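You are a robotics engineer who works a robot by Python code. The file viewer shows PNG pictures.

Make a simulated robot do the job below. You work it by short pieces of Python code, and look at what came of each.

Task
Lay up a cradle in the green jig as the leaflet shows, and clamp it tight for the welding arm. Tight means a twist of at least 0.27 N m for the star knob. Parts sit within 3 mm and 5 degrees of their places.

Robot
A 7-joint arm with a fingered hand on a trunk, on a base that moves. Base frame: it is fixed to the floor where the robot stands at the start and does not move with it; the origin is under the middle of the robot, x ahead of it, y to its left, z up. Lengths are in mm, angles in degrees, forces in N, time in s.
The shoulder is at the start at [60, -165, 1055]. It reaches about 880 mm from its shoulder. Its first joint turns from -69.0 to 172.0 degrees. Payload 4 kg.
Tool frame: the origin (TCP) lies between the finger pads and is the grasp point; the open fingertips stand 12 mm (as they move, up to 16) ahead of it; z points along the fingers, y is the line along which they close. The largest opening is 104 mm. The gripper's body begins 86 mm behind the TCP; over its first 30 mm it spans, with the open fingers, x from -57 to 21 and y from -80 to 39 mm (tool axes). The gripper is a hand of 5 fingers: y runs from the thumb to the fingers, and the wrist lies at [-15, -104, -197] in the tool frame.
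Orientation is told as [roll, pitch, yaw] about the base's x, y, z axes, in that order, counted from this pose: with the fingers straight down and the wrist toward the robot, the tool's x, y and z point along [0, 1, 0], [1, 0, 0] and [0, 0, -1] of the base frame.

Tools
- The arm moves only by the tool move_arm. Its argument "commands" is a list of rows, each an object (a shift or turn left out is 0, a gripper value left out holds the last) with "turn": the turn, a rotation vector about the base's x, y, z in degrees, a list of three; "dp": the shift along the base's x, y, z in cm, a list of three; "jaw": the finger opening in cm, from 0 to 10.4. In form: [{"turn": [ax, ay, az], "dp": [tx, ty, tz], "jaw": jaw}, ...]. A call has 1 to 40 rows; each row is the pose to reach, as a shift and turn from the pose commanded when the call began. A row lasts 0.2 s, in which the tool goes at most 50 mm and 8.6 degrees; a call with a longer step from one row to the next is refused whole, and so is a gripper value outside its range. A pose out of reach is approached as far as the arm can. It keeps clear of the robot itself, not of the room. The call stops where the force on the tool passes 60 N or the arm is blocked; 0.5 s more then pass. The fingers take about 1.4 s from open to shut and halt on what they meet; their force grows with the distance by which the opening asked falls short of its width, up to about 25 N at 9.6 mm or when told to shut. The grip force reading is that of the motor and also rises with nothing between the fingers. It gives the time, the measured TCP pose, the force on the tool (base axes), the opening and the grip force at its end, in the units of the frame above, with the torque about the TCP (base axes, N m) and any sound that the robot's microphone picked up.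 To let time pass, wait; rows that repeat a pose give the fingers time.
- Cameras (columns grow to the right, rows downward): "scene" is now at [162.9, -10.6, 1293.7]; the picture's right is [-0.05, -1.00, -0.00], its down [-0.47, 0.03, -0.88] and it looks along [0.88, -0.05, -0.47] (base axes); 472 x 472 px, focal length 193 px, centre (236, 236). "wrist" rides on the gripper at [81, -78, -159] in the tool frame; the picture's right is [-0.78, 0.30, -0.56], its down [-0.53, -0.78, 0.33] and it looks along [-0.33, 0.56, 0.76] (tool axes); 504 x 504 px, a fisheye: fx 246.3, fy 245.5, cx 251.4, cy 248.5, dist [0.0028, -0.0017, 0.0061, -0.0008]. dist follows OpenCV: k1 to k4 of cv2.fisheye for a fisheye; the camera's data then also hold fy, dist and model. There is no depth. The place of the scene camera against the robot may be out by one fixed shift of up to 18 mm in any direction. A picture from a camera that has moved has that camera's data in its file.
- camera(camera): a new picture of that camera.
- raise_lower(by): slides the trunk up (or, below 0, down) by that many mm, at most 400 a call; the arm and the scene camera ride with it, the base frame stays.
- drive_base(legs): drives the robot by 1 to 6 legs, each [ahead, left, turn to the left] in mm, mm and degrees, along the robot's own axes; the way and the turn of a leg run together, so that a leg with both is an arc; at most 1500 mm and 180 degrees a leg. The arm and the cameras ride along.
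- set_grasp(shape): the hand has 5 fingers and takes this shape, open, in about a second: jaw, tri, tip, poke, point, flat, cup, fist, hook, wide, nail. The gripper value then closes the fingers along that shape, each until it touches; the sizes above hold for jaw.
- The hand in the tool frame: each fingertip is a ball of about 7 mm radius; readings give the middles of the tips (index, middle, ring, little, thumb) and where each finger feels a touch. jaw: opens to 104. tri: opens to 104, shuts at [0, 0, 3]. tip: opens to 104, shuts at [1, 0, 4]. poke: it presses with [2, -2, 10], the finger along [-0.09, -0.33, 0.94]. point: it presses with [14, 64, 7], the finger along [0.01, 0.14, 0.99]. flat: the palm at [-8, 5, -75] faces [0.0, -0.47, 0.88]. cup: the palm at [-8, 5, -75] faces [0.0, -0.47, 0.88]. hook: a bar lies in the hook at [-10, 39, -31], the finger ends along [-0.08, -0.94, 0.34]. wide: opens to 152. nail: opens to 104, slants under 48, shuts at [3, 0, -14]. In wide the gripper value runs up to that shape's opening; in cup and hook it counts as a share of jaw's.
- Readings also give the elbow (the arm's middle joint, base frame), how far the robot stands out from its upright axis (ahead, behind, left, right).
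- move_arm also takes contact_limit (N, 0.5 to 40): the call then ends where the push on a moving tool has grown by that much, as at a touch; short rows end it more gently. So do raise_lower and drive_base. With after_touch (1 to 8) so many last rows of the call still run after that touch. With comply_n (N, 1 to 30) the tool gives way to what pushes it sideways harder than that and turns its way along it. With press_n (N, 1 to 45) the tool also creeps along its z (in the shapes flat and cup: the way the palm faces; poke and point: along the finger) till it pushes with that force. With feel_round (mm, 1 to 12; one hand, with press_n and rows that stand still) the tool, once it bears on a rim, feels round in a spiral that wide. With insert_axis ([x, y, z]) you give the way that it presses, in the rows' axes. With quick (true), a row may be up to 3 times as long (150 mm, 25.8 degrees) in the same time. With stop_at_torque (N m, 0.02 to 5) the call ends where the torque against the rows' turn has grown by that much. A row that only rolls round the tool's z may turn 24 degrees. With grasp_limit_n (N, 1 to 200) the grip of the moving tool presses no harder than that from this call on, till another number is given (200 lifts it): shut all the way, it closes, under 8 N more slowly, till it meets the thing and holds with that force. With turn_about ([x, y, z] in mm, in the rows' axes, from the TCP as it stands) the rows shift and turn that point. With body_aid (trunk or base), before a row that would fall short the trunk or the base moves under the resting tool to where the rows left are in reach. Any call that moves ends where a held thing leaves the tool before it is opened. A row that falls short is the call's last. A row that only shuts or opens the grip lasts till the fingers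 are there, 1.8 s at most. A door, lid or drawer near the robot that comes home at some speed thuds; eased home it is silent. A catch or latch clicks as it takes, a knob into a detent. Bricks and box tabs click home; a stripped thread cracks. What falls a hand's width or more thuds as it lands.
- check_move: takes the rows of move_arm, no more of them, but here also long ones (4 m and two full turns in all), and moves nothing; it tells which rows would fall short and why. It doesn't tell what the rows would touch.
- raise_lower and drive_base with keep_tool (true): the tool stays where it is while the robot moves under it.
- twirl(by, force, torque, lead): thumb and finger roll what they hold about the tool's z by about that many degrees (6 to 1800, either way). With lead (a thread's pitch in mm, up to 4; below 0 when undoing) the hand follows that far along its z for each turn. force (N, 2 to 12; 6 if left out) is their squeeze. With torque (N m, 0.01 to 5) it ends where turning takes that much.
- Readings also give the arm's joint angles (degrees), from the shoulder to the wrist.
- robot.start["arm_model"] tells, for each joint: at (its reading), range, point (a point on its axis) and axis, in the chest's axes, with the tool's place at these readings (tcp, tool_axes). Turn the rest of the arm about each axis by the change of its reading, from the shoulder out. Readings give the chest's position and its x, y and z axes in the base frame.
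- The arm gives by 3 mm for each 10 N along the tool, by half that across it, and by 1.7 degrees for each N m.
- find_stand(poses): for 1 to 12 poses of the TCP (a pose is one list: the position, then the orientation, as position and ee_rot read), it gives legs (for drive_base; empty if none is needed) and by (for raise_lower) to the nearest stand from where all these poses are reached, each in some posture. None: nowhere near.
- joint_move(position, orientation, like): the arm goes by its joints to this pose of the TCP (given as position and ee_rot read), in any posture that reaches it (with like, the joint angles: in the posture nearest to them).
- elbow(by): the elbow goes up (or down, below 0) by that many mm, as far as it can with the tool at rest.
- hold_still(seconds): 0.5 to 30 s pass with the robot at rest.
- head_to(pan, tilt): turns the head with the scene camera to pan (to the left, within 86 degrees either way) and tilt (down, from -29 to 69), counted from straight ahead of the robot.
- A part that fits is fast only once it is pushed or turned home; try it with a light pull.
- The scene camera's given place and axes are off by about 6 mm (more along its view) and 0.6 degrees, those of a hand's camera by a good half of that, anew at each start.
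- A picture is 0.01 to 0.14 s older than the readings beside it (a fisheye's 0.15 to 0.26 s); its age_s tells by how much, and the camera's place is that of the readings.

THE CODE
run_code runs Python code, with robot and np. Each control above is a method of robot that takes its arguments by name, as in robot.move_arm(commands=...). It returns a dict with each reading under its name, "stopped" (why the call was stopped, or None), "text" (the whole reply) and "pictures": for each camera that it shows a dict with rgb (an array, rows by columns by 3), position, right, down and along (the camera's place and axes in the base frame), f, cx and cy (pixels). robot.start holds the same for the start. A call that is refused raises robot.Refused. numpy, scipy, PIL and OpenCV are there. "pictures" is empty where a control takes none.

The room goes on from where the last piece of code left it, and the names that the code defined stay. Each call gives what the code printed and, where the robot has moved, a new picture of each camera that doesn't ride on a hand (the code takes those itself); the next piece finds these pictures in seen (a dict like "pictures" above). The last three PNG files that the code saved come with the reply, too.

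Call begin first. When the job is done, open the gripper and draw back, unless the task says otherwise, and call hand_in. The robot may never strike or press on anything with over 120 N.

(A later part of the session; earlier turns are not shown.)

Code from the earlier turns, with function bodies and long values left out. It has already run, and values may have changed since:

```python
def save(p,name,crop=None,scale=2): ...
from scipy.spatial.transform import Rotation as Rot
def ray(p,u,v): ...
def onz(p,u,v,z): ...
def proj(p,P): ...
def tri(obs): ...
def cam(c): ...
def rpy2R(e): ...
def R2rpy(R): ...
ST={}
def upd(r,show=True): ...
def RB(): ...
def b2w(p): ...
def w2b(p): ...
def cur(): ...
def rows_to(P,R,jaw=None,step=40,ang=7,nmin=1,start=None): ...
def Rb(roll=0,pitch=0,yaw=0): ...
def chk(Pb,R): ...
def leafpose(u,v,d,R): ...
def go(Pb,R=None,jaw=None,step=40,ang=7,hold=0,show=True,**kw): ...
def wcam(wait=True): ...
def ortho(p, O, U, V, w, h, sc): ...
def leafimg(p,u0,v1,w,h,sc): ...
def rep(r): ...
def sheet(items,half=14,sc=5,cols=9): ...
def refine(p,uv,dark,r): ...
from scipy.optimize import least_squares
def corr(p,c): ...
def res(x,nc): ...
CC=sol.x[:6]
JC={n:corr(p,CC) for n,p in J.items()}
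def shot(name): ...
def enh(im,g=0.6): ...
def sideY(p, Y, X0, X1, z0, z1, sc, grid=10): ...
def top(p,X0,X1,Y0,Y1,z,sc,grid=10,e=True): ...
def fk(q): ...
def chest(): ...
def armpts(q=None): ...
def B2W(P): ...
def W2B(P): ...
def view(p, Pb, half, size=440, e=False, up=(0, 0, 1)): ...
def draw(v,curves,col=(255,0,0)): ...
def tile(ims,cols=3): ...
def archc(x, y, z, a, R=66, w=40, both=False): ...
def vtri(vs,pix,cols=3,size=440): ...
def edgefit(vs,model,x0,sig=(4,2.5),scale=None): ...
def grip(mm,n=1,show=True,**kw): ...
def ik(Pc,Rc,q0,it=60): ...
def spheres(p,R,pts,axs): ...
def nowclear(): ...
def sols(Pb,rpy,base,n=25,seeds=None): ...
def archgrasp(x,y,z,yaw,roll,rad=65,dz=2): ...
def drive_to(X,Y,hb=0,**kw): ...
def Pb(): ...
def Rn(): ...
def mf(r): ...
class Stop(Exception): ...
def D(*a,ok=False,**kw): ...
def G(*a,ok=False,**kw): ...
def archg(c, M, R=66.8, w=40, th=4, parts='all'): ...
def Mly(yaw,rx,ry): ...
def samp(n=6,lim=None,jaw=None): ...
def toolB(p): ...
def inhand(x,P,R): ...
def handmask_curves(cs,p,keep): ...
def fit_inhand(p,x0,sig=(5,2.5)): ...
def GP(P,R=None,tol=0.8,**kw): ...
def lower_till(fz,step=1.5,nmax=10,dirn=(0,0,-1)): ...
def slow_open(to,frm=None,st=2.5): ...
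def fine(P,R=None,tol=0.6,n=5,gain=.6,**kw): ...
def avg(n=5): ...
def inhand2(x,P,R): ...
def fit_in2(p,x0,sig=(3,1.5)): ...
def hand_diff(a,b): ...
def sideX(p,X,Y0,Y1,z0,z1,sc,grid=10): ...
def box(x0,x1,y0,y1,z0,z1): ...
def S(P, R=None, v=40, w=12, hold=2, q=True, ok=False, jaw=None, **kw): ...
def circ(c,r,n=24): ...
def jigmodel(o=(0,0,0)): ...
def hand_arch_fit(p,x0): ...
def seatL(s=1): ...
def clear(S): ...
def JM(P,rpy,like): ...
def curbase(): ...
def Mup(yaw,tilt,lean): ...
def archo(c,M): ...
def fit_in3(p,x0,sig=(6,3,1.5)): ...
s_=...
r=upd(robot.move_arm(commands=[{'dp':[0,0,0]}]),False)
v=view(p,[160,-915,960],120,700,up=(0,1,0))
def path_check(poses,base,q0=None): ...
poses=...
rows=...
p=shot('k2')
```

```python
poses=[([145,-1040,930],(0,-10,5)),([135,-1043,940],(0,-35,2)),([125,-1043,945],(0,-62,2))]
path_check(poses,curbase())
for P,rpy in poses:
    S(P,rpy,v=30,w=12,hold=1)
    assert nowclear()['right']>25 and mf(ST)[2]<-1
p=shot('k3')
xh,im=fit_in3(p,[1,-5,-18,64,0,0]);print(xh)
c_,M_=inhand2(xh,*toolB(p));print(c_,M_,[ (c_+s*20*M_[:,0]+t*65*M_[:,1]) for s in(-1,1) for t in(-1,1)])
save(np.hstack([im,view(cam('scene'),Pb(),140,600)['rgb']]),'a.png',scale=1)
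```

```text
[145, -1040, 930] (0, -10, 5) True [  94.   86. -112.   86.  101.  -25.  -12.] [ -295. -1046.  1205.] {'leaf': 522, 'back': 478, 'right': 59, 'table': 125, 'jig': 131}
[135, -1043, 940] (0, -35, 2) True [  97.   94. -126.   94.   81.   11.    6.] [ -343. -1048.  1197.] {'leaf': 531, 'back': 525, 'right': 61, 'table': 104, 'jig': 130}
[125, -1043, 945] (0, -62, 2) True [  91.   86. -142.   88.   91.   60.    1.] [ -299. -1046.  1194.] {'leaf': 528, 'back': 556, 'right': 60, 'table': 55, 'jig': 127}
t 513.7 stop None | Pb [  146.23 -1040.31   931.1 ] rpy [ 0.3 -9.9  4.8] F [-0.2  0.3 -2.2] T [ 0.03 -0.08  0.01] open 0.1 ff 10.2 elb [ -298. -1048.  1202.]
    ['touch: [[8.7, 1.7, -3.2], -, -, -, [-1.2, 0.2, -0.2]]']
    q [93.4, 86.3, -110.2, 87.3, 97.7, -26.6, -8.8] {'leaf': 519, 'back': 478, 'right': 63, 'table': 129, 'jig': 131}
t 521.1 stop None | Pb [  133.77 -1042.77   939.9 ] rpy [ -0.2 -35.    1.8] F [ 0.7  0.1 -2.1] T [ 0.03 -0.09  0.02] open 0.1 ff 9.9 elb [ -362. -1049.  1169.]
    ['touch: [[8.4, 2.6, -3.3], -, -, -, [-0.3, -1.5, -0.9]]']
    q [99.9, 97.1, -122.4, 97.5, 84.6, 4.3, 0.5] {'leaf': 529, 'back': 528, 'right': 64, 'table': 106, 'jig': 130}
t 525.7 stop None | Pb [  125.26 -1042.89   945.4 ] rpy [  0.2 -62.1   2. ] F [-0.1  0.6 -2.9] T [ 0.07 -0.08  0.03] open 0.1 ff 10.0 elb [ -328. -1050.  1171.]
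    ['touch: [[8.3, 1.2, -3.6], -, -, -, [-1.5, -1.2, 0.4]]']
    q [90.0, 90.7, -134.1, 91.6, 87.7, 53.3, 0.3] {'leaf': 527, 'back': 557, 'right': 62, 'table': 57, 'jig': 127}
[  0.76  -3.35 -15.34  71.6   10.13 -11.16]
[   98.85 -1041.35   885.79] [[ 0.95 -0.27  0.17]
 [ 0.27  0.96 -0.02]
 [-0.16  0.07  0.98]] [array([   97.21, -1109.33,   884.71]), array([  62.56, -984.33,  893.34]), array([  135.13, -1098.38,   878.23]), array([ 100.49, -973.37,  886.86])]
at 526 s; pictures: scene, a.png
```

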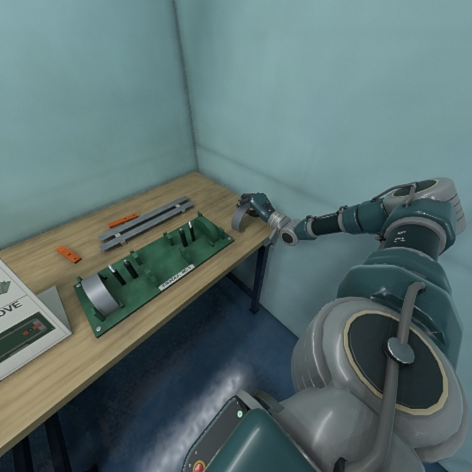

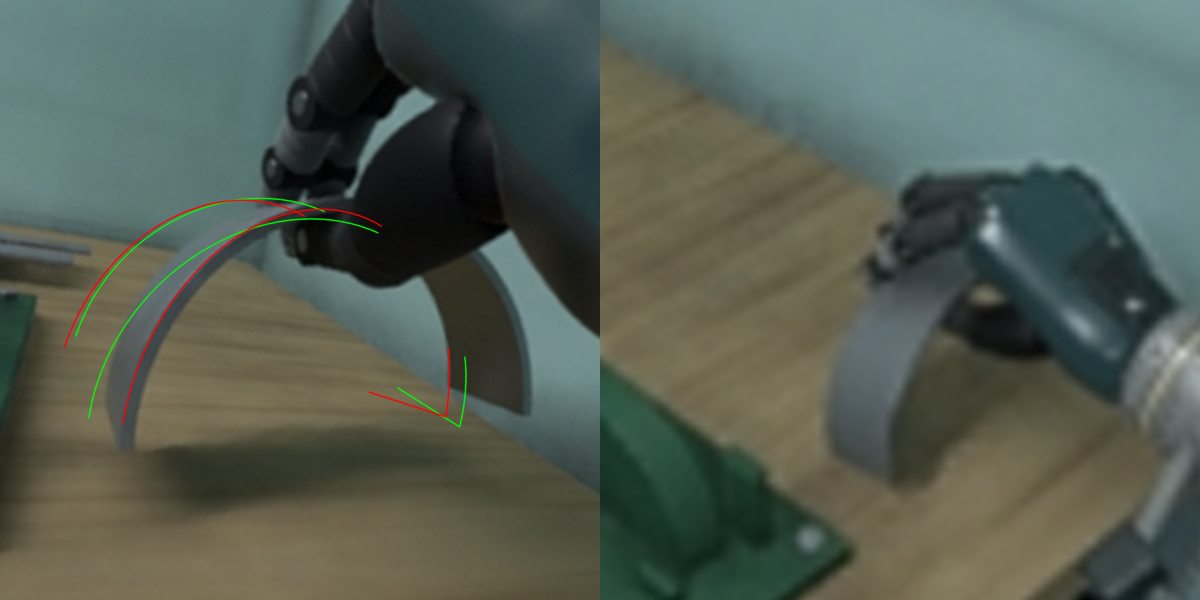

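```python
P_,R_=toolB(p);x0=np.array([1,-5,-18,64,0,0.]);c,M=inhand2(x0,P_,R_);v=view(p,c+M[:,2]*35,100,600,up=R_@[0,1,0])
def rs(x):
    c,M=inhand2(x,P_,R_);ax,sp,cr=M.T
    pts=[c-20*ax+62.8*sp,c-20*ax-62.8*sp,c+20*ax-62.8*sp]
    return np.concatenate([(proj(v,B2W(np.array(pts)))-[[133,449],[523,414],[449,387]]).ravel(),(x[1:3]-[-4,-20])*1.0])
so=least_squares(rs,x0);print(so.x,so.fun)
xh,im=fit_in3(p,so.x,sig=(3,1.5));print(xh)
c_,M_=inhand2(xh,P_,R_);print(c_,M_,[ (c_+s*20*M_[:,0]+t*65*M_[:,1]) for s in(-1,1) for t in(-1,1)])
save(im,'a.png',scale=1)
```

```text
[ -2.89  -6.48 -20.89  72.13  -9.07  -0.44] [ 0.14 -0.29 -1.   -0.92  0.81  0.67 -2.48 -0.89]
[ -5.24  -6.49 -22.38  73.34  -9.14   1.61]
[   89.88 -1056.05   886.98] [[ 0.98  0.05  0.2 ]
 [-0.08  0.99  0.11]
 [-0.19 -0.12  0.97]] [array([   66.78, -1118.91,   898.78]), array([  73.83, -990.1 ,  882.73]), array([  105.94, -1122.  ,   891.22]), array([ 112.99, -993.19,  875.18])]
at 526 s; pictures: a.png
```

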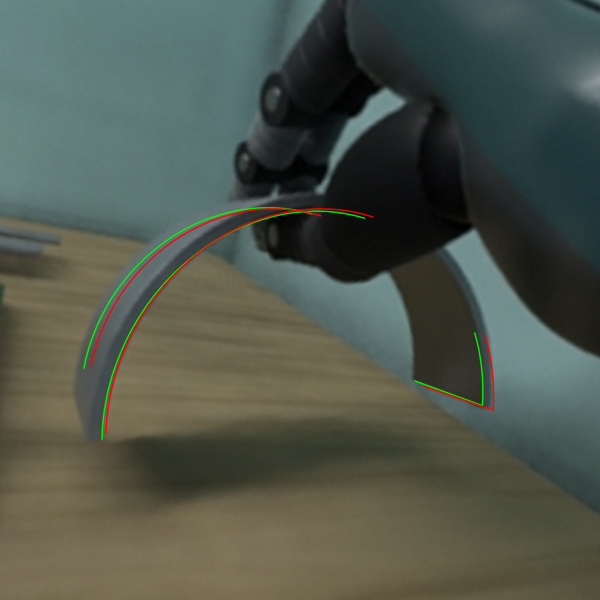

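```python
S([125,-1043,942],[0,-69,2],v=20,w=8,hold=2)
ok=lower_till(-0.4,2.5,12);print(ok)
p=shot('k4')
save(np.hstack([view(p,[100,-1050,895],100,600)['rgb'],view(cam('scene'),[100,-1050,895],140,600)['rgb']]),'a.png',scale=1)
```

```text
t 528.3 stop None | Pb [  124.6 -1043.    942.4] rpy [ -0.3 -68.8   2.5] F [-0.4 -0.4 -2.2] T [-0.01 -0.06  0.01] open 0.1 ff 9.8 elb [ -301. -1045.  1169.]
    ['mean force: [-0.01, -0.04, -2.4]', 'touch: [[8.2, 1.3, -2.7], -, -, -, [-1.1, -1.1, -0.1]]']
    q [85.4, 85.4, -136.5, 87.6, 91.2, 67.1, 0.4] {'leaf': 523, 'back': 558, 'right': 62, 'table': 36, 'jig': 123}
   [  125.28 -1043.52   939.6 ] [ 0.03 -0.14 -2.46]
   [  123.99 -1042.61   936.9 ] [ 0.08  0.02 -2.38]
   [  124.24 -1043.84   933.6 ] [ 0.28  0.11 -2.49]
   [  125.07 -1042.83   933.2 ] [ 0.37  0.34 -2.92]
   [  125.08 -1042.11   929.1 ] [ 0.29  0.2  -2.83]
   [  124.5  -1042.66   927.6 ] [-0.01 -0.27 -2.54]
   [  124.23 -1042.16   924.2 ] [-0.15 -0.18 -2.46]
   [  125.26 -1042.89   921.9 ] [ 0.2  -0.18 -0.46]
   [  126.04 -1042.4    921.8 ] [ 1.68 -0.01  3.07]
True
at 537 s; pictures: scene, a.png
```

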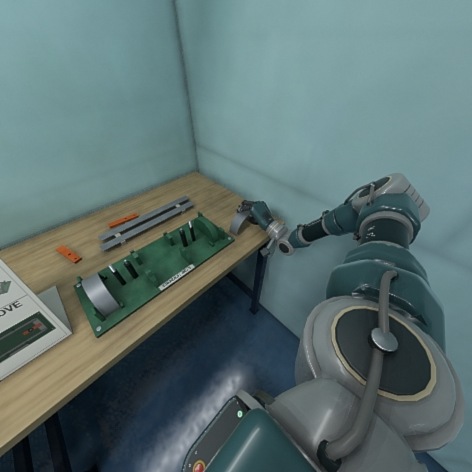

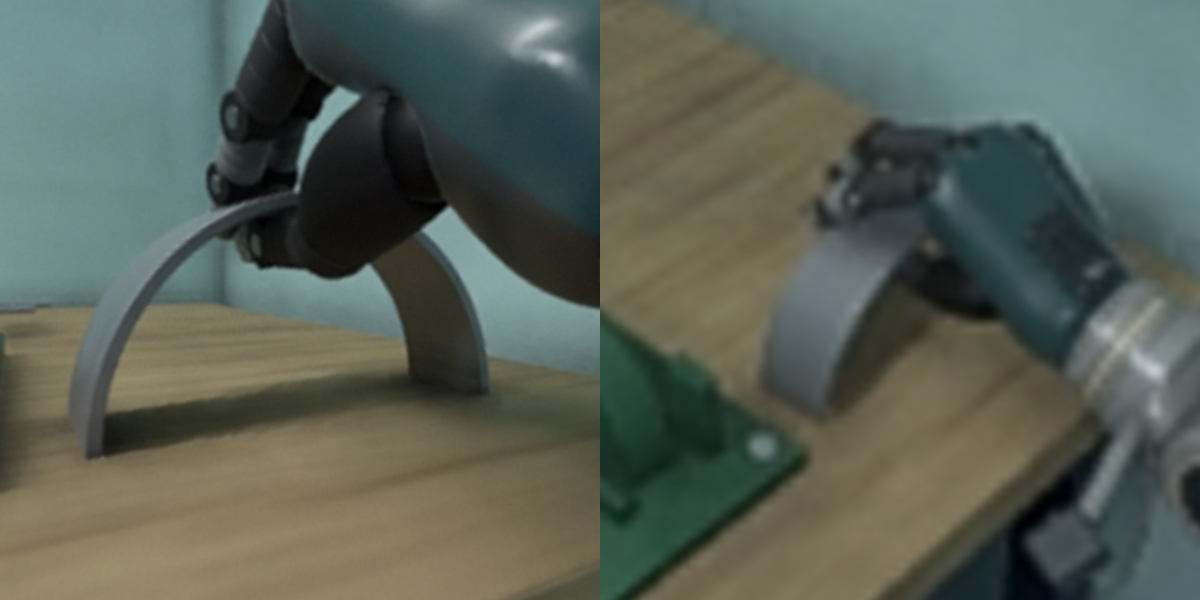

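```python
D([0,0,1.5],hold=2)
r=upd(robot.move_arm(commands=[{'jaw':j} for j in(.4,.8,1.2,1.8,2.4,3.0,3.0)]),False);rep(r)
S(Pb()+[-62,-3,2],None,v=25,contact_limit=3,q=False)
S(Pb()+[-15,10,70],None,v=70)
shot('k5')
S([90,-1030,1010],[0,-25,3],v=70,w=25,jaw=58);shot('k6')
S([100,-1040,985],[0,0,3],v=70,w=25);shot('k7')
vs=[view(JC[n],[100,-1050,890],85) for n in ['k5','k6','k7']]
xb=edgefit(vs,lambda x:archc(x[0],x[1],x[3],x[2],66.8,40),[100,-1047,0,862],sig=(8,4,2));print(xb)
save(tile([draw(v,archc(xb[0],xb[1],xb[3],xb[2],66.8,40)) for v in vs],3),'a.png',scale=1)
```

```text
t 537.7 stop None | Pb [  125.44 -1042.63   922.  ] rpy [ -0.4 -68.9   2.5] F [2.3 0.  1. ] T [ 0.01  0.03 -0.06] open 0.1 ff 10.1 elb [ -280. -1045.  1160.]
    ['mean force: [0.97, 0.67, 1.08]', 'touch: [[7.2, 2.2, -2.6], -, -, -, [2.3, -8.2, -24.6]]']
t 541.5 stop None | Pb [  124.28 -1044.06   921.6 ] rpy [ -0.4 -68.8   2.6] F [-0.2 -0.3 -0.1] T [ 0.01  0.03 -0.01] open 28.5 ff 0.0 elb [ -280. -1044.  1162.]
    ['mean force: [0.02, -0.14, -0.31]']
t 546.1 stop None | Pb [   62.74 -1045.95   922.9 ] rpy [ -0.2 -68.8   2.4] F [ 0.3  0.1 -0.3] T [-0.02  0.01 -0.03] open 28.5 ff 0.0 elb [ -332. -1048.  1168.]
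    ['mean force: [0.26, -0.11, -0.23]']
t 549.0 stop None | Pb [   47.18 -1035.96   992.  ] rpy [ -0.4 -68.8   2.6] F [-0.5  0.9  0.3] T [0.   0.01 0.03] open 28.6 ff 0.0 elb [ -405. -1044.  1192.]
    ['mean force: [0.11, 0.16, 0.09]']
    q [81.4, 103.6, -125.8, 102.4, 80.2, 59.3, 0.1] {'leaf': 557, 'back': 635, 'right': 69, 'table': 999, 'jig': 185}
t 553.7 stop None | Pb [   91.32 -1030.43  1010.  ] rpy [ -0.1 -25.1   3. ] F [-0.2 -0.2 -0.9] T [ 0.02  0.   -0.04] open 55.9 ff 0.1 elb [ -363. -1026.  1306.]
    ['mean force: [0.03, 0.17, -0.15]']
    q [19.0, 112.5, -47.8, 106.6, 60.5, 4.1, 42.6] {'leaf': 552, 'back': 558, 'right': 81, 'table': 190, 'jig': 190}
t 556.5 stop None | Pb [   98.35 -1039.58   983.5 ] rpy [0.3 0.  3.1] F [-1.  -0.6  0.2] T [-0.04  0.   -0.02] open 55.9 ff 0.0 elb [-188. -919. 1410.]
    ['mean force: [-0.05, 0.29, 0.2]']
    q [-30.9, 142.9, -31.6, 93.5, 50.0, 24.4, 85.0] {'leaf': 532, 'back': 507, 'right': 93, 'table': 190, 'jig': 178}
[   96.68 -1046.85     2.6    861.83]
at 557 s; pictures: scene, a.png
```

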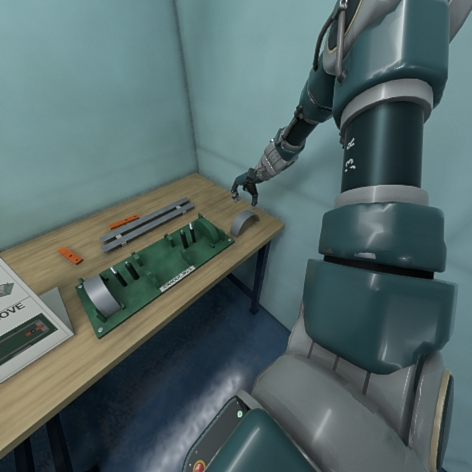

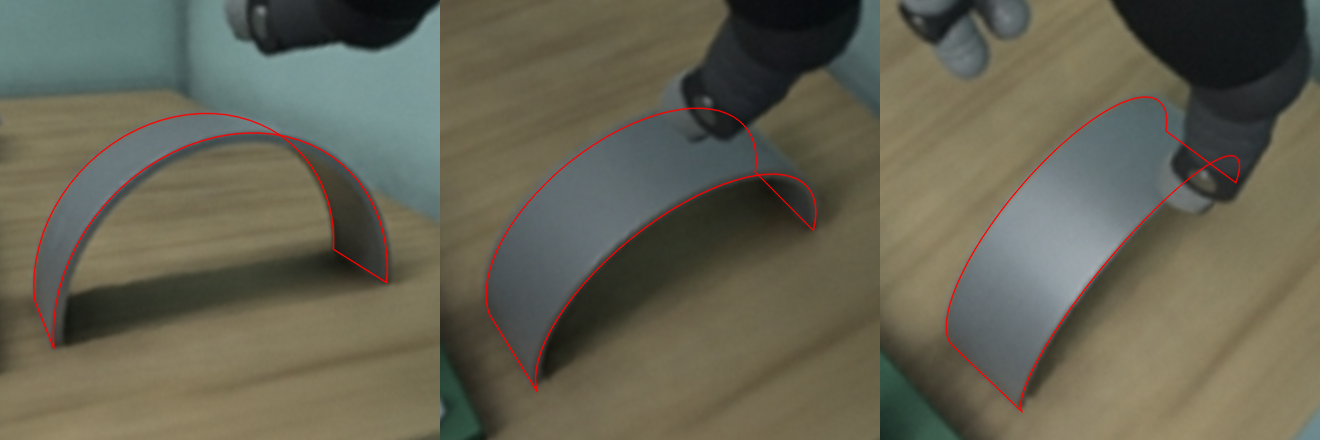

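```python
S([110,-800,1120],[0,0,10],v=120,w=25)
drive_to(-350,-550,0,keep_tool=True)
s_=[o for o in sols([130,-780,1120],(0,0,20),curbase(),n=12,seeds=[np.array([50,85,-50,110,90,-50,0.])]) if o[2][5]<0];[print(o) for o in s_[::3]]
```

```text
t 560.4 stop None | Pb [ 108.17 -848.08 1095.  ] rpy [0.4 0.1 9.2] F [-0.5  0.9 -0.2] T [0.02 0.04 0.  ] open 55.9 ff 0.0 elb [-263. -896. 1472.]
    ['out of reach, approached as far as the arm can: row 14 (row 14: joint 2, 7 at its end (1 is at the shoulder); short by 11.0 mm and 1.0 degrees)']
    q [-11.6, 147.6, -9.3, 113.1, -30.0, 17.3, 171.1] {'leaf': 410, 'back': 496, 'right': 249, 'table': 299, 'jig': 212}
Traceback (most recent call last):
  File "code86", line 2, in <module>
    S([110,-800,1120],[0,0,10],v=120,w=25)
    ~^^^^^^^^^^^^^^^^^^^^^^^^^^^^^^^^^^^^^
  File "code49", line 13, in S
    if (r['stopped'] or 'out of reach' in r['text']) and not ok: raise Stop(str(r['stopped']))
                                                                 ^^^^^^^^^^^^^^^^^^^^^^^^^^^^^
Stop: None
at 560 s; pictures: scene
```

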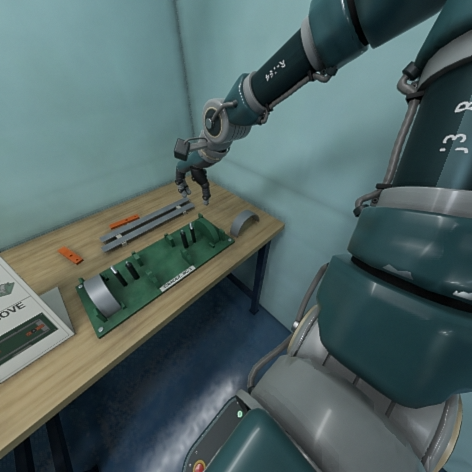

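```python
rep(upd(robot.raise_lower(by=70),False));print(curbase())
JM([120,-790,1165],(0,0,20),[45,85,-45,110,90,-50,0])
drive_to(-340,-560,0)
path_check([([100,-1040,985],(0,0,3)),([97,-1047,928],(0,0,3)),([120,-1030,1010],(0,0,20)),([150,-950,1012],(0,0,60)),([166,-902,1012],(0,0,90)),([166,-902,941],(0,0,90))],curbase())
```

```text
t 561.8 stop None | Pb [ 109.5  -849.22 1163.  ] rpy [0.4 0.1 9.2] F [-0.1  0.2  0.3] T [ 0.04  0.02 -0.02] open 55.9 ff 0.0 elb [-262. -895. 1533.]
(np.float64(-395.85242076505557), np.float64(-546.754525335132), 0.10000000000000142, 1259.4)
t 565.8 stop None | Pb [ 119.75 -790.03 1164.8 ] rpy [ 0.2  0.1 19.9] F [-0.3  0.5  0.1] T [-0.04  0.01  0.  ] open 55.9 ff 0.1 elb [ -206. -1016.  1233.]
    q [74.9, 68.8, -52.3, 112.7, 80.3, -79.4, 21.3] {'leaf': 396, 'back': 481, 'right': 122, 'table': 370, 'jig': 277} chest z 1258.3
t 567.5 stop None | Pb [ 175.03 -802.12 1164.5 ] rpy [ 0.2  0.  19.9] F [-0.3  0.1  1. ] T [-0.02  0.02  0.02] open 55.9 ff 0.0 elb [ -145. -1031.  1236.]
base in bench [-344.73 -557.05    0.  ] 0.3000000000000007 chest z 1259.2 {'leaf': 388, 'back': 425, 'right': 108, 'table': 370, 'jig': 267}
[100, -1040, 985] (0, 0, 3) True [ 47.  99. -67. 101.  93. -33.   0.] [ -305. -1056.  1292.] {'leaf': 535, 'back': 506, 'right': 66, 'table': 188, 'jig': 178}
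[97, -1047, 928] (0, 0, 3) True [ 44.  96. -72.  97.  92. -25.  -2.] [ -289. -1058.  1276.] {'leaf': 531, 'back': 509, 'right': 59, 'table': 131, 'jig': 143}
[120, -1030, 1010] (0, 0, 20) True [ 51.  95. -63.  94. 110. -44. -29.] [ -286. -1058.  1275.] {'leaf': 559, 'back': 480, 'right': 47, 'table': 213, 'jig': 195}
[150, -950, 1012] (0, 0, 60) True [ 57.  79. -60.  84. 117. -68. -63.] [ -209. -1048.  1226.] {'leaf': 517, 'back': 427, 'right': 82, 'table': 215, 'jig': 156}
[166, -902, 1012] (0, 0, 90) True [ 63.  66. -59.  74. 115. -89. -84.] [ -139. -1020.  1199.] {'leaf': 462, 'back': 382, 'right': 120, 'table': 215, 'jig': 137}
[166, -902, 941] (0, 0, 90) True [ 56.  63. -61.  71. 114. -82. -90.] [ -137. -1014.  1176.] {'leaf': 458, 'back': 385, 'right': 124, 'table': 144, 'jig': 71}
at 568 s; pictures: scene
```

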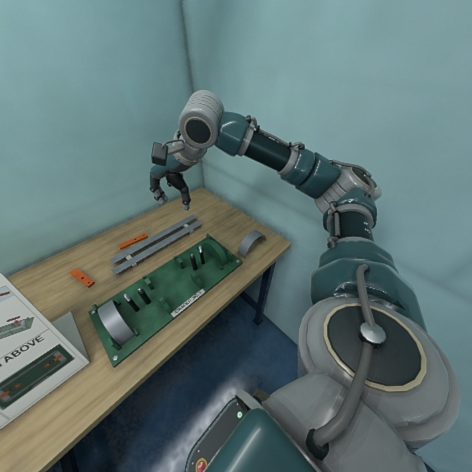

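```python
S([166,-902,1012],[0,0,90],v=120,w=30)
S([166,-902,985],[0,0,90],v=60)
p=shot('l1');v=view(p,[150,-890,900],110,600,up=(0,1,0));im1=draw(v,jigmodel((0,0,1.5)),(255,255,0))
S([166,-905,1012],[0,0,90],v=60,hold=0)
S([140,-960,1012],[0,0,50],v=80,w=25,hold=0)
S([100,-1035,1000],[0,0,5],v=80,w=25);shot('l2')
S([96.7,-1046.8,958],[0,0,2.6],v=50);shot('l3')
vs=[view(JC[n],[100,-1050,890],85,600) for n in ['l2','l3']]
xb=edgefit(vs,lambda x:archc(x[0],x[1],861.8,x[2],66.8,40),xb[:3],sig=(4,2));print(xb)
save(np.hstack([im1,draw(vs[1],archc(xb[0],xb[1],861.8,xb[2],66.8,40))]),'a.png',scale=1)
```

```text
t 571.8 stop None | Pb [ 165.61 -902.03 1012.9 ] rpy [-0.2 -0.4 89.7] F [-1.  -0.8  0. ] T [ 0.04  0.03 -0.02] open 55.9 ff 0.0 elb [ -142. -1024.  1188.]
    ['mean force: [-0.01, -0.47, 0.09]']
    q [59.6, 65.2, -53.8, 77.0, 112.9, -89.4, -81.1] {'leaf': 458, 'back': 384, 'right': 118, 'table': 217, 'jig': 135}
t 573.1 stop None | Pb [ 165.33 -903.62  984.9 ] rpy [-0.   0.3 90.2] F [-0.5  0.4  0. ] T [-0.01  0.04  0.03] open 55.9 ff 0.1 elb [ -143. -1025.  1182.]
    ['mean force: [0.52, -0.02, -0.22]']
    q [57.1, 64.3, -54.3, 75.9, 111.6, -87.4, -83.5] {'leaf': 455, 'back': 383, 'right': 121, 'table': 189, 'jig': 112}
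t 575.1 stop None | Pb [ 167.33 -902.56 1011.1 ] rpy [ 0.2  0.1 90.2] F [-0.2 -0.2  0.4] T [-0.01 -0.02  0.02] open 55.9 ff 0.0 elb [ -141. -1022.  1188.]
    q [59.6, 64.3, -53.1, 75.9, 111.9, -90.5, -81.6] {'leaf': 458, 'back': 380, 'right': 121, 'table': 216, 'jig': 136}
t 578.0 stop None | Pb [ 140.61 -961.21 1011.1 ] rpy [ 0.1  0.2 49.9] F [-0.2 -0.8  0.2] T [ 0.04  0.02 -0.03] open 55.9 ff 0.0 elb [ -235. -1057.  1232.]
    q [47.5, 83.8, -51.2, 91.0, 114.0, -61.4, -52.3] {'leaf': 525, 'back': 442, 'right': 81, 'table': 216, 'jig': 162}
t 581.5 stop None | Pb [   99.56 -1035.98   999.7 ] rpy [-0.  -0.2  4.8] F [ 0.3  0.7 -0.1] T [0.   0.01 0.01] open 55.9 ff 0.0 elb [ -309. -1056.  1298.]
    ['mean force: [0.26, -0.53, 0.41]']
    q [43.3, 100.9, -61.4, 103.9, 93.6, -33.9, -0.3] {'leaf': 535, 'back': 506, 'right': 70, 'table': 204, 'jig': 188}
t 584.0 stop None | Pb [   96.64 -1045.54   960.1 ] rpy [-0.4  0.   2.8] F [-0.3 -0.   0.3] T [ 0.01  0.02 -0.01] open 55.9 ff 0.0 elb [ -298. -1056.  1291.]
    ['mean force: [0.29, -0.34, 0.02]']
    q [40.3, 98.9, -64.8, 101.7, 89.4, -28.0, 3.1] {'leaf': 532, 'back': 510, 'right': 65, 'table': 163, 'jig': 161}
[   97.27 -1049.32     1.91]
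at 585 s; pictures: scene, a.png
```

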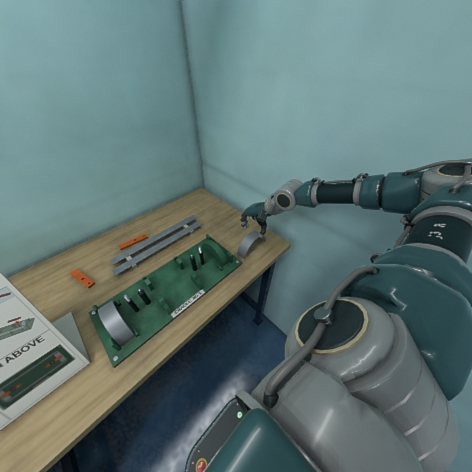

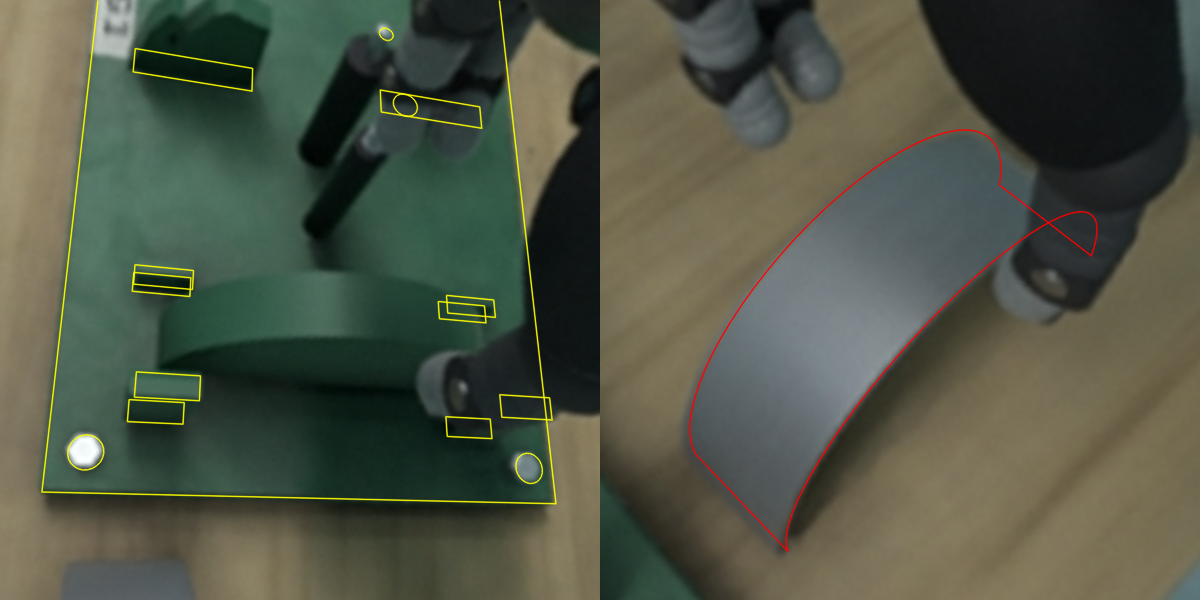

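```python
Pg=np.array([97.2,-1048.5,928.7])
S(Pg+[0,0,1],[0,0,2.1],v=25,contact_limit=4,q=False)
grip(45,2,show=False)
fine(Pg,[0,0,2.1],tol=.6,n=6)
grip(0,2,grasp_limit_n=10)
avg(3)
p=shot('l4');P_,R_=toolB(p);v,m=hand_arch_fit(p,[0,0,2,0,0,0])
save(draw(v,archg(*inhand2([0,0,2,0,0,0],P_,R_))),'a.png',scale=1)
```

```text
t 587.2 stop None | Pb [   97.13 -1050.08   927.9 ] rpy [ 0.1 -0.2  2.4] F [ 0.7 -0.9  0.7] T [-0.01  0.    0.01] open 55.9 ff 0.2 elb [ -290. -1060.  1279.]
    ['mean force: [-0.21, 0.11, 0.04]']
fine 2 [   97.63 -1048.46   928.9 ] [ 0.3 -0.1  2.3]
t 592.5 stop None | Pb [   97.49 -1048.21   928.9 ] rpy [0.3 0.1 2.1] F [-0.  -0.1 -0.4] T [-0.02  0.02  0.03] open 34.7 ff 10.2 elb [ -292. -1059.  1281.]
    ['mean force: [0.38, 0.16, -0.25]', 'touch: [[7.8, 20.0, 3.7], [-8.4, 20.6, 3.9], -, -, [-0.4, -20.2, 2.5]]']
   tips [[8.0, 25.2, 3.9], [-9.3, 25.1, 4.8], [-25.9, -6.8, -62.0], [-36.3, -7.0, -67.1], [0.9, -25.8, 2.9]]
593.5 op 34.7 touch [[8.1, 19.7, 3.8], [-9.3, 20.1, 3.6], [-0.0, -19.7, 2.8]] tips [[8.0, 25.2, 3.9], [-9.3, 25.1, 4.8], [0.9, -25.8, 2.9]]
at 594 s; pictures: scene, a.png
```

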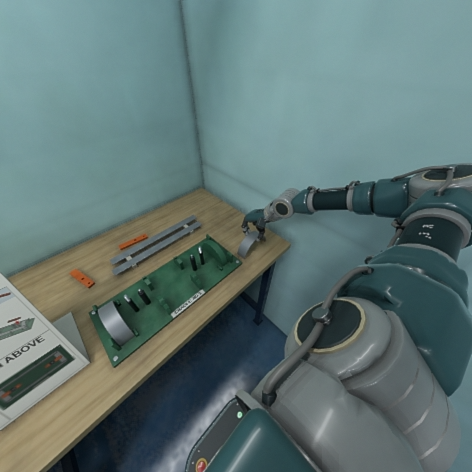

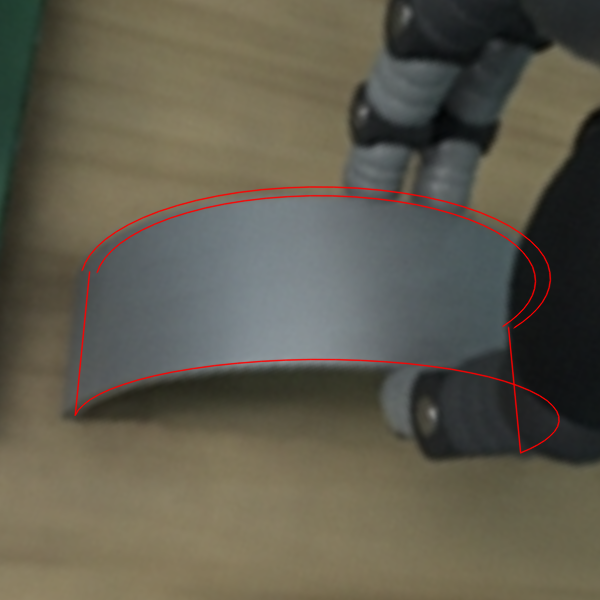

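```python
S([100,-1042,950],[0,0,8],v=35,w=20,hold=0,q=False)
S([140,-1000,985],[0,0,60],v=50,w=25,hold=0,q=False)
S([166,-950,1014],[0,0,90],v=50,w=25,hold=0,q=False)
S([165.7,-900,1012],[0,0,90],v=50,hold=1,q=False)
S([165.7,-899.5,990],[0,0,90],v=30,hold=1)
p=shot('l5');P_,R_=toolB(p)
v=view(p,[150,-890,900],110,700,up=(0,1,0))
save(draw(dict(v,rgb=draw(v,jigmodel((0,0,1.5)),(255,255,0))),archg(*inhand2([0,0,2,0,0,0],P_,R_))),'a.png',scale=1.4)
```

```text
t 595.5 stop None | Pb [  100.65 -1042.69   949.2 ] rpy [0.  0.1 8. ] F [-0.4  1.5 -2.7] T [-0.05  0.05  0.03] open 34.4 ff 9.5 elb [ -292. -1063.  1286.]
    ['touch: [[8.2, 20.4, 4.1], [-8.3, 19.7, 4.9], -, -, [-0.2, -21.1, 3.3]]']
t 599.5 stop None | Pb [ 140.1  -997.44  985.6 ] rpy [-0.1 -0.1 59.9] F [-0.2 -0.6 -2.9] T [ 0.    0.01 -0.03] open 34.0 ff 9.5 elb [ -221. -1054.  1222.]
    ['touch: [[8.4, 20.2, 4.3], [-8.9, 20.0, 3.4], -, -, [-0.1, -19.9, 2.8]]']
t 601.8 stop None | Pb [ 166.47 -950.5  1014.4 ] rpy [ 0.  -0.4 89.9] F [ 0.2  0.  -2.6] T [0.04 0.03 0.01] open 34.0 ff 9.4 elb [ -143. -1026.  1198.]
    ['touch: [[8.1, 19.9, 4.0], [-9.5, 19.5, 3.7], -, -, [-0.7, -20.4, 3.4]]']
t 604.4 stop None | Pb [ 165.11 -901.25 1012.6 ] rpy [-0.2  0.  90. ] F [ 0.2  0.3 -2.8] T [ 0.02 -0.02 -0.02] open 34.0 ff 10.0 elb [ -143. -1025.  1192.]
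    ['touch: [[7.8, 20.4, 4.5], [-9.8, 18.9, 4.2], -, -, [-0.5, -20.7, 2.9]]']
t 605.9 stop None | Pb [ 163.87 -899.51  987.4 ] rpy [ 0.2  0.3 90. ] F [-0.5  0.5 -2.4] T [0.   0.01 0.01] open 33.9 ff 10.0 elb [ -144. -1022.  1184.]
    ['touch: [[8.7, 20.1, 3.7], [-9.0, 20.2, 4.1], -, -, [-0.7, -19.5, 3.2]]']
    q [57.5, 64.8, -55.1, 77.0, 112.2, -86.7, -82.6] {'leaf': 452, 'back': 383, 'right': 120, 'table': 194, 'jig': 114}
at 607 s; pictures: scene, a.png
```

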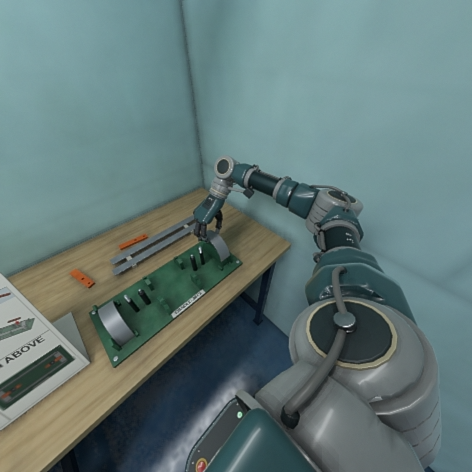

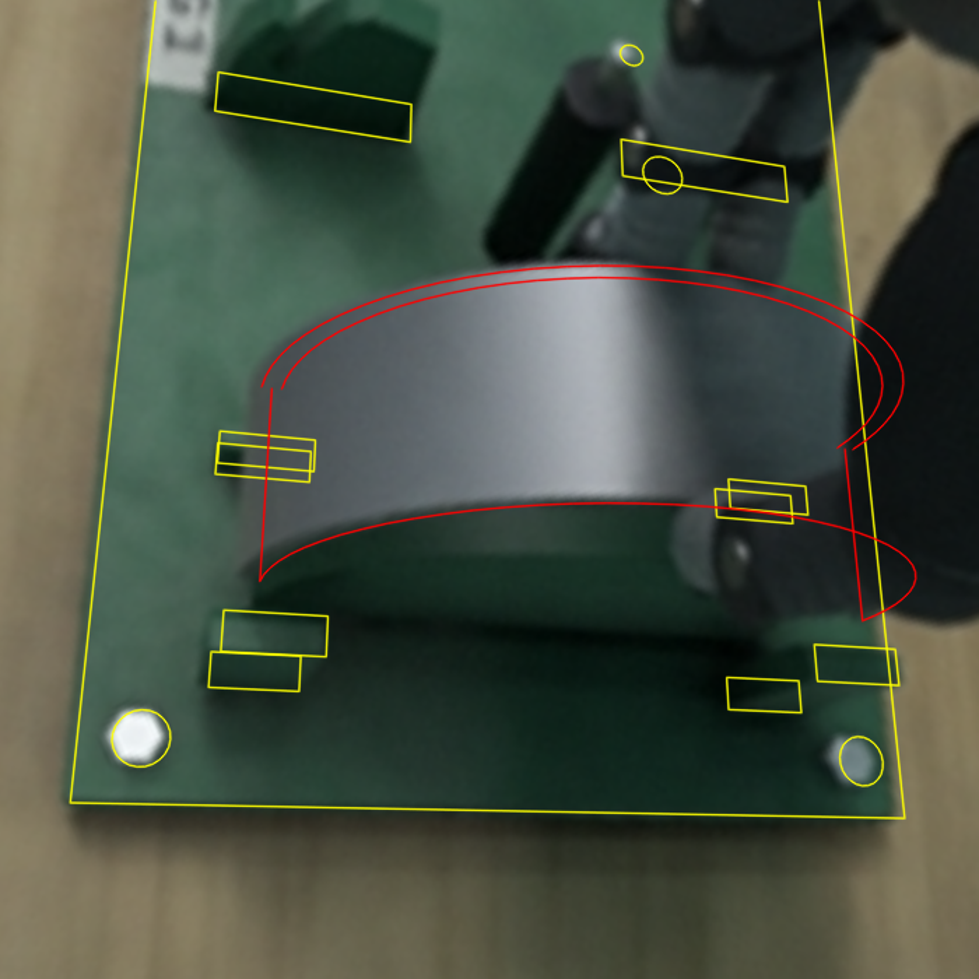

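```python
D([1.5,-1.5,-22],n=6,hold=0,contact_limit=2.5)
S([166,-904.3,952],[0,0,90],v=12,hold=2,contact_limit=2.5,q=False)
ok=lower_till(0.3,2.0,9);print(ok,ST.get('touch'))
p=shot('l6')
v=view(p,[150,-895,900],90,600,up=(0,1,0))
v2=dict(v,rgb=draw(v,jigmodel((0,0,1.5)),(255,255,0)))
save(np.hstack([draw(v2,[c+[0,0,1.5] for c in seatL(-1)]),view(cam('scene'),[150,-904,905],80,600)['rgb']]),'a.png',scale=1)
```

```text
t 608.1 stop None | Pb [ 166.87 -900.64  967.3 ] rpy [ 0.2  0.3 90. ] F [-0.   0.2 -3.1] T [ 0.05 -0.01  0.  ] open 34.4 ff 10.1 elb [ -141. -1018.  1174.]
    ['touch: [[7.9, 20.1, 4.0], [-8.6, 18.6, 4.0], -, -, [0.1, -20.2, 3.0]]']
t 610.9 stop None | Pb [ 165.44 -904.28  952.5 ] rpy [ 0.2  0.2 90.1] F [ 0.6  1.9 -1.5] T [ 0.05 -0.01  0.05] open 34.6 ff 10.3 elb [ -141. -1017.  1174.]
    ['mean force: [-0.94, 1.83, -1.84]', 'touch: [[8.1, 20.0, 3.5], [-8.9, 19.6, 3.3], -, -, [0.1, -19.8, 2.6]]']
   [ 165.03 -904.26  949.7 ] [-0.02  2.75 -1.88]
   [ 166.62 -904.54  948.2 ] [-0.47  2.82  0.29]
   [ 165.68 -903.83  945.6 ] [ 0.07  2.66 -2.07]
   [ 165.01 -904.67  943.6 ] [ 0.41  3.09 -1.41]
   [ 165.44 -904.28  942.3 ] [-0.05  3.09 -1.15]
   [ 164.21 -903.18  941.1 ] [1.32 2.2  1.05]
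True [[8.3, 20.6, 3.4], [-8.7, 20.2, 4.9], None, None, [0.5, -19.6, 3.5]]
at 617 s; pictures: scene, a.png
```

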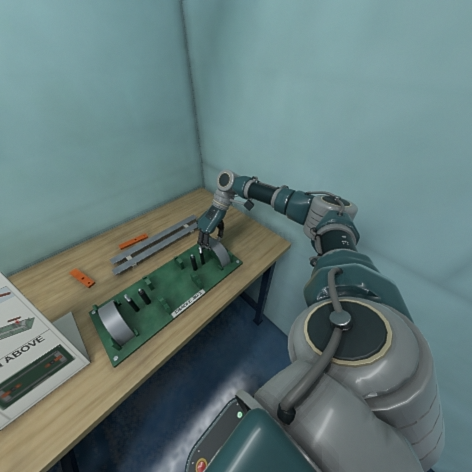

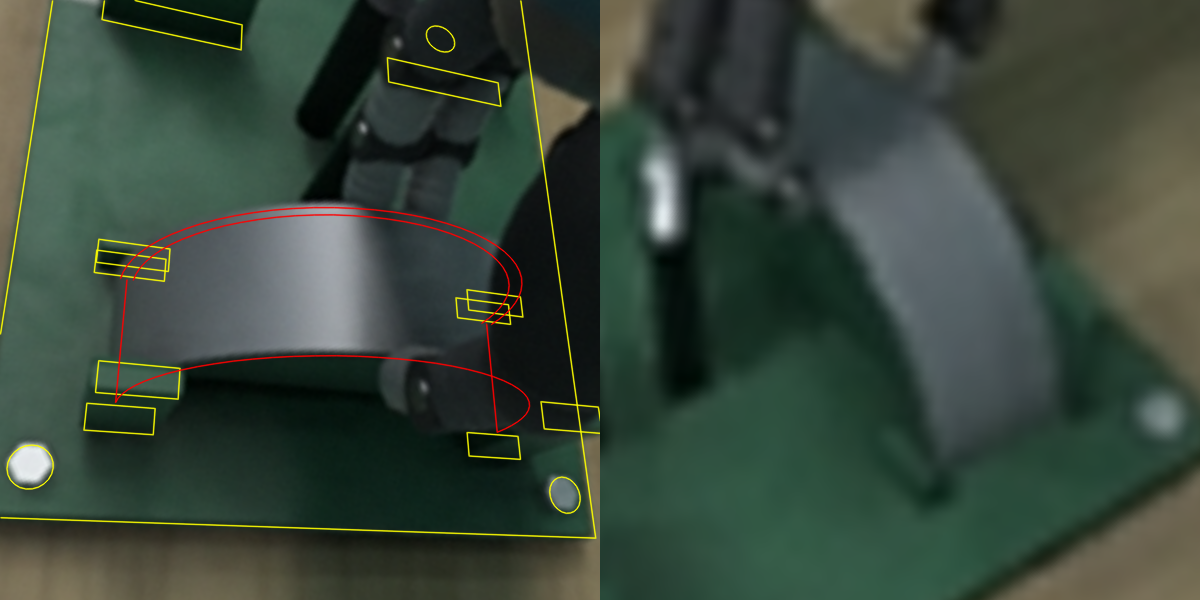

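```python
D([0.5,1,0.3],hold=2)
slow_open(46)
S(Pb()+[0,0,70],v=50,contact_limit=4)
S([230,-900,1030],[0,0,45],v=100,w=30);shot('m1')
S([200,-830,1020],[0,0,0],v=100,w=30);shot('m2')
ims=[]
for n in['m1','m2']:
    v=view(JC[n],[165,-904,900],90,600,up=(0,1,0));ims+=[enh(v['rgb']),draw(dict(v,rgb=draw(v,jigmodel((0,0,1.5)),(255,255,0))),[c+[0,0,1.5] for c in seatL(-1)])]
save(tile(ims,2),'a.png',scale=1)
```

```text
t 617.8 stop None | Pb [ 164.76 -903.45  941.5 ] rpy [-0.1 -0.1 90. ] F [ 0.7 -0.   2.5] T [-0.03 -0.02  0.  ] open 35.1 ff 10.5 elb [ -143. -1019.  1172.]
    ['mean force: [0.55, 0.54, 1.82]', 'touch: [[8.4, 20.7, 3.1], [-9.6, 19.8, 4.1], -, -, [-0.1, -19.7, 3.6]]']
t 620.1 stop None | Pb [ 165.01 -903.31  941.7 ] rpy [-0.1 -0.2 89.9] F [ 0.1 -0.2 -0.1] T [-0.03 -0.01 -0.03] open 45.4 ff 0.1 elb [ -143. -1019.  1172.]
    ['mean force: [0.26, -0.26, 0.09]', 'touch: [-, [-4.0, 55.1, -24.3], -, -, -]']
t 623.8 stop None | Pb [ 165.98 -903.19 1010.5 ] rpy [-0.2 -0.1 90. ] F [ 0.1 -0.  -0.3] T [-0.03  0.01  0.02] open 45.6 ff 0.0 elb [ -142. -1025.  1191.]
    ['mean force: [0.36, 0.23, -0.13]']
    q [59.7, 65.1, -54.4, 76.4, 112.8, -89.2, -82.0] {'leaf': 459, 'back': 383, 'right': 119, 'table': 214, 'jig': 135}
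t 626.7 stop None | Pb [ 229.69 -899.35 1027.8 ] rpy [ 0.3  0.3 45.1] F [ 0.9  0.1 -0.4] T [ 0.    0.01 -0.01] open 45.6 ff 0.0 elb [ -151. -1029.  1200.]
    ['mean force: [-0.5, -0.16, 0.34]']
    q [62.2, 67.6, -56.9, 83.6, 99.8, -65.2, -36.1] {'leaf': 453, 'back': 357, 'right': 112, 'table': 234, 'jig': 156}
t 630.2 stop None | Pb [ 199.56 -830.33 1020.1 ] rpy [-0.1  0.2  0.2] F [0.2 0.1 0.5] T [-0.01 -0.01  0.03] open 45.6 ff 0.1 elb [ -164. -1032.  1200.]
    ['mean force: [-0.45, -0.22, -0.19]']
    q [59.3, 69.5, -60.5, 113.1, 55.4, -66.8, 44.6] {'leaf': 307, 'back': 408, 'right': 108, 'table': 225, 'jig': 121}
at 631 s; pictures: scene, a.png
```

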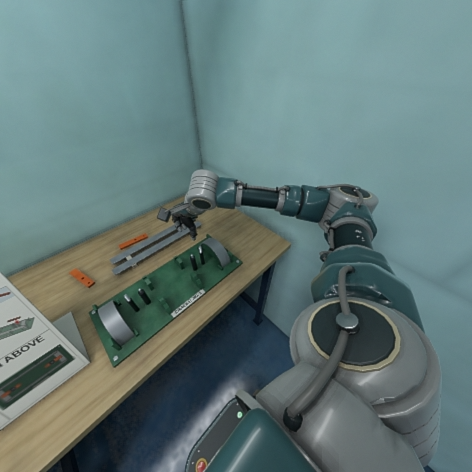

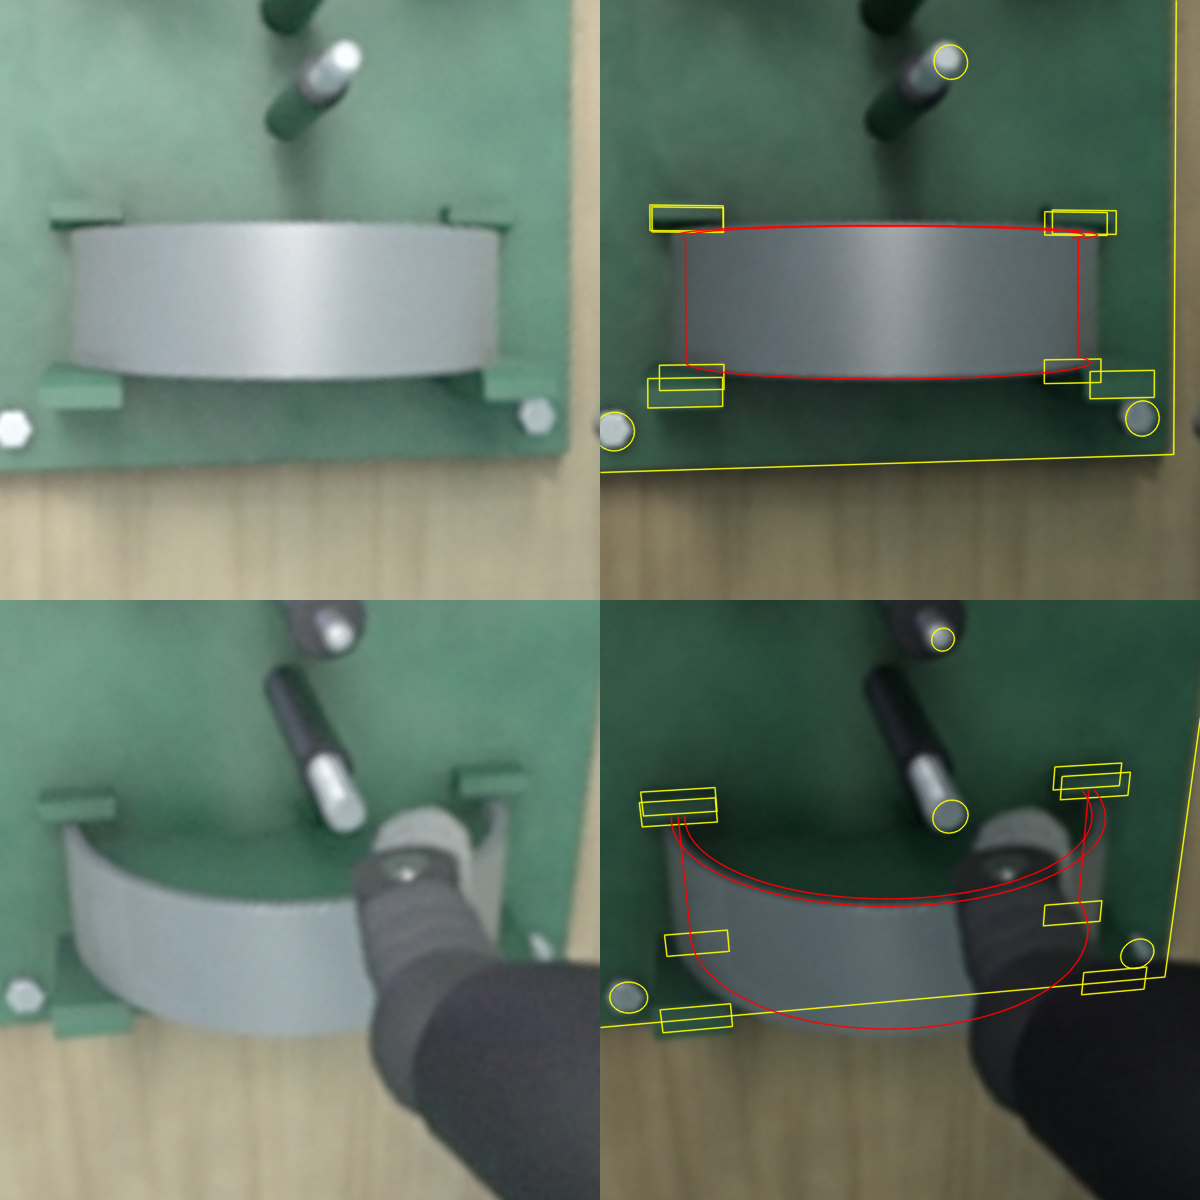

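```python
drive_to(-280,-560,10,keep_tool=True)
S([400,-760,990],[0,0,0],v=120,w=30);shot('n1')
S([380,-680,970],[0,0,30],v=120,w=30);shot('n2')
S([400,-880,990],[0,0,0],v=120,w=30);shot('n3')
S([400,-1020,990],[0,0,0],v=120,w=30);shot('n4')
save(np.vstack([top(JC[n],320,450,-990,-580,885,3.2,10,False) for n in['n1','n3','n4']]),'a.png',scale=1)
save(JC['n2'],'b.png')
```

```text
t 634.3 stop None | Pb [ 200.23 -828.13 1022.3 ] rpy [ 0.1 -0.2  0.3] F [ 0.3 -0.1  0.1] T [ 0.04 -0.02  0.01] open 45.6 ff 0.0 elb [ -143. -1048.  1280.]
base in bench [-283.03 -560.12    0.  ] 10.399999999999999 chest z 1260.1 {'leaf': 306, 'back': 407, 'right': 93, 'table': 226, 'jig': 123}
t 637.6 stop None | Pb [ 399.92 -760.87  990.7 ] rpy [ 0.2  0.1 -0.3] F [-0.1 -0.6 -0.1] T [-0.01  0.02  0.  ] open 45.6 ff 0.1 elb [  29. -954. 1170.]
    ['mean force: [-0.19, 0.04, -0.31]']
    q [59.8, 57.4, -59.4, 90.5, 50.1, -65.9, 42.6] {'leaf': 197, 'back': 207, 'right': 189, 'table': 193, 'jig': 169}
t 640.4 stop None | Pb [ 380.82 -679.01  968.7 ] rpy [-0.2 -0.  30.1] F [-0.3 -0.1 -0.5] T [-0.    0.03  0.01] open 45.6 ff 0.0 elb [  39. -934. 1159.]
    ['mean force: [-0.02, 0.28, 0.22]']
    q [58.7, 53.5, -60.5, 90.0, 63.8, -57.0, 13.1] {'leaf': 166, 'back': 215, 'right': 205, 'table': 173, 'jig': 147}
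t 644.8 stop None | Pb [ 399.69 -879.28  991.5 ] rpy [ 0.1 -0.1  0.5] F [-0.   0.2  1. ] T [-0.03  0.02  0.01] open 45.6 ff 0.1 elb [ -12. -992. 1193.]
    ['mean force: [0.01, -0.02, 0.15]']
    q [58.6, 67.8, -58.7, 83.0, 62.8, -56.1, 26.3] {'leaf': 316, 'back': 208, 'right': 148, 'table': 197, 'jig': 191}
t 647.9 stop None | Pb [  401.49 -1020.47   989.  ] rpy [0.2 0.  0. ] F [ 0.2  0.4 -1.4] T [ 0.02 -0.02  0.02] open 45.6 ff 0.2 elb [  -25. -1003.  1197.]
    ['mean force: [0.24, 0.02, -0.2]']
    q [56.5, 70.7, -53.6, 62.5, 79.7, -51.8, -2.0] {'leaf': 456, 'back': 208, 'right': 93, 'table': 194, 'jig': 209}
at 649 s; pictures: scene, a.png, b.png
```

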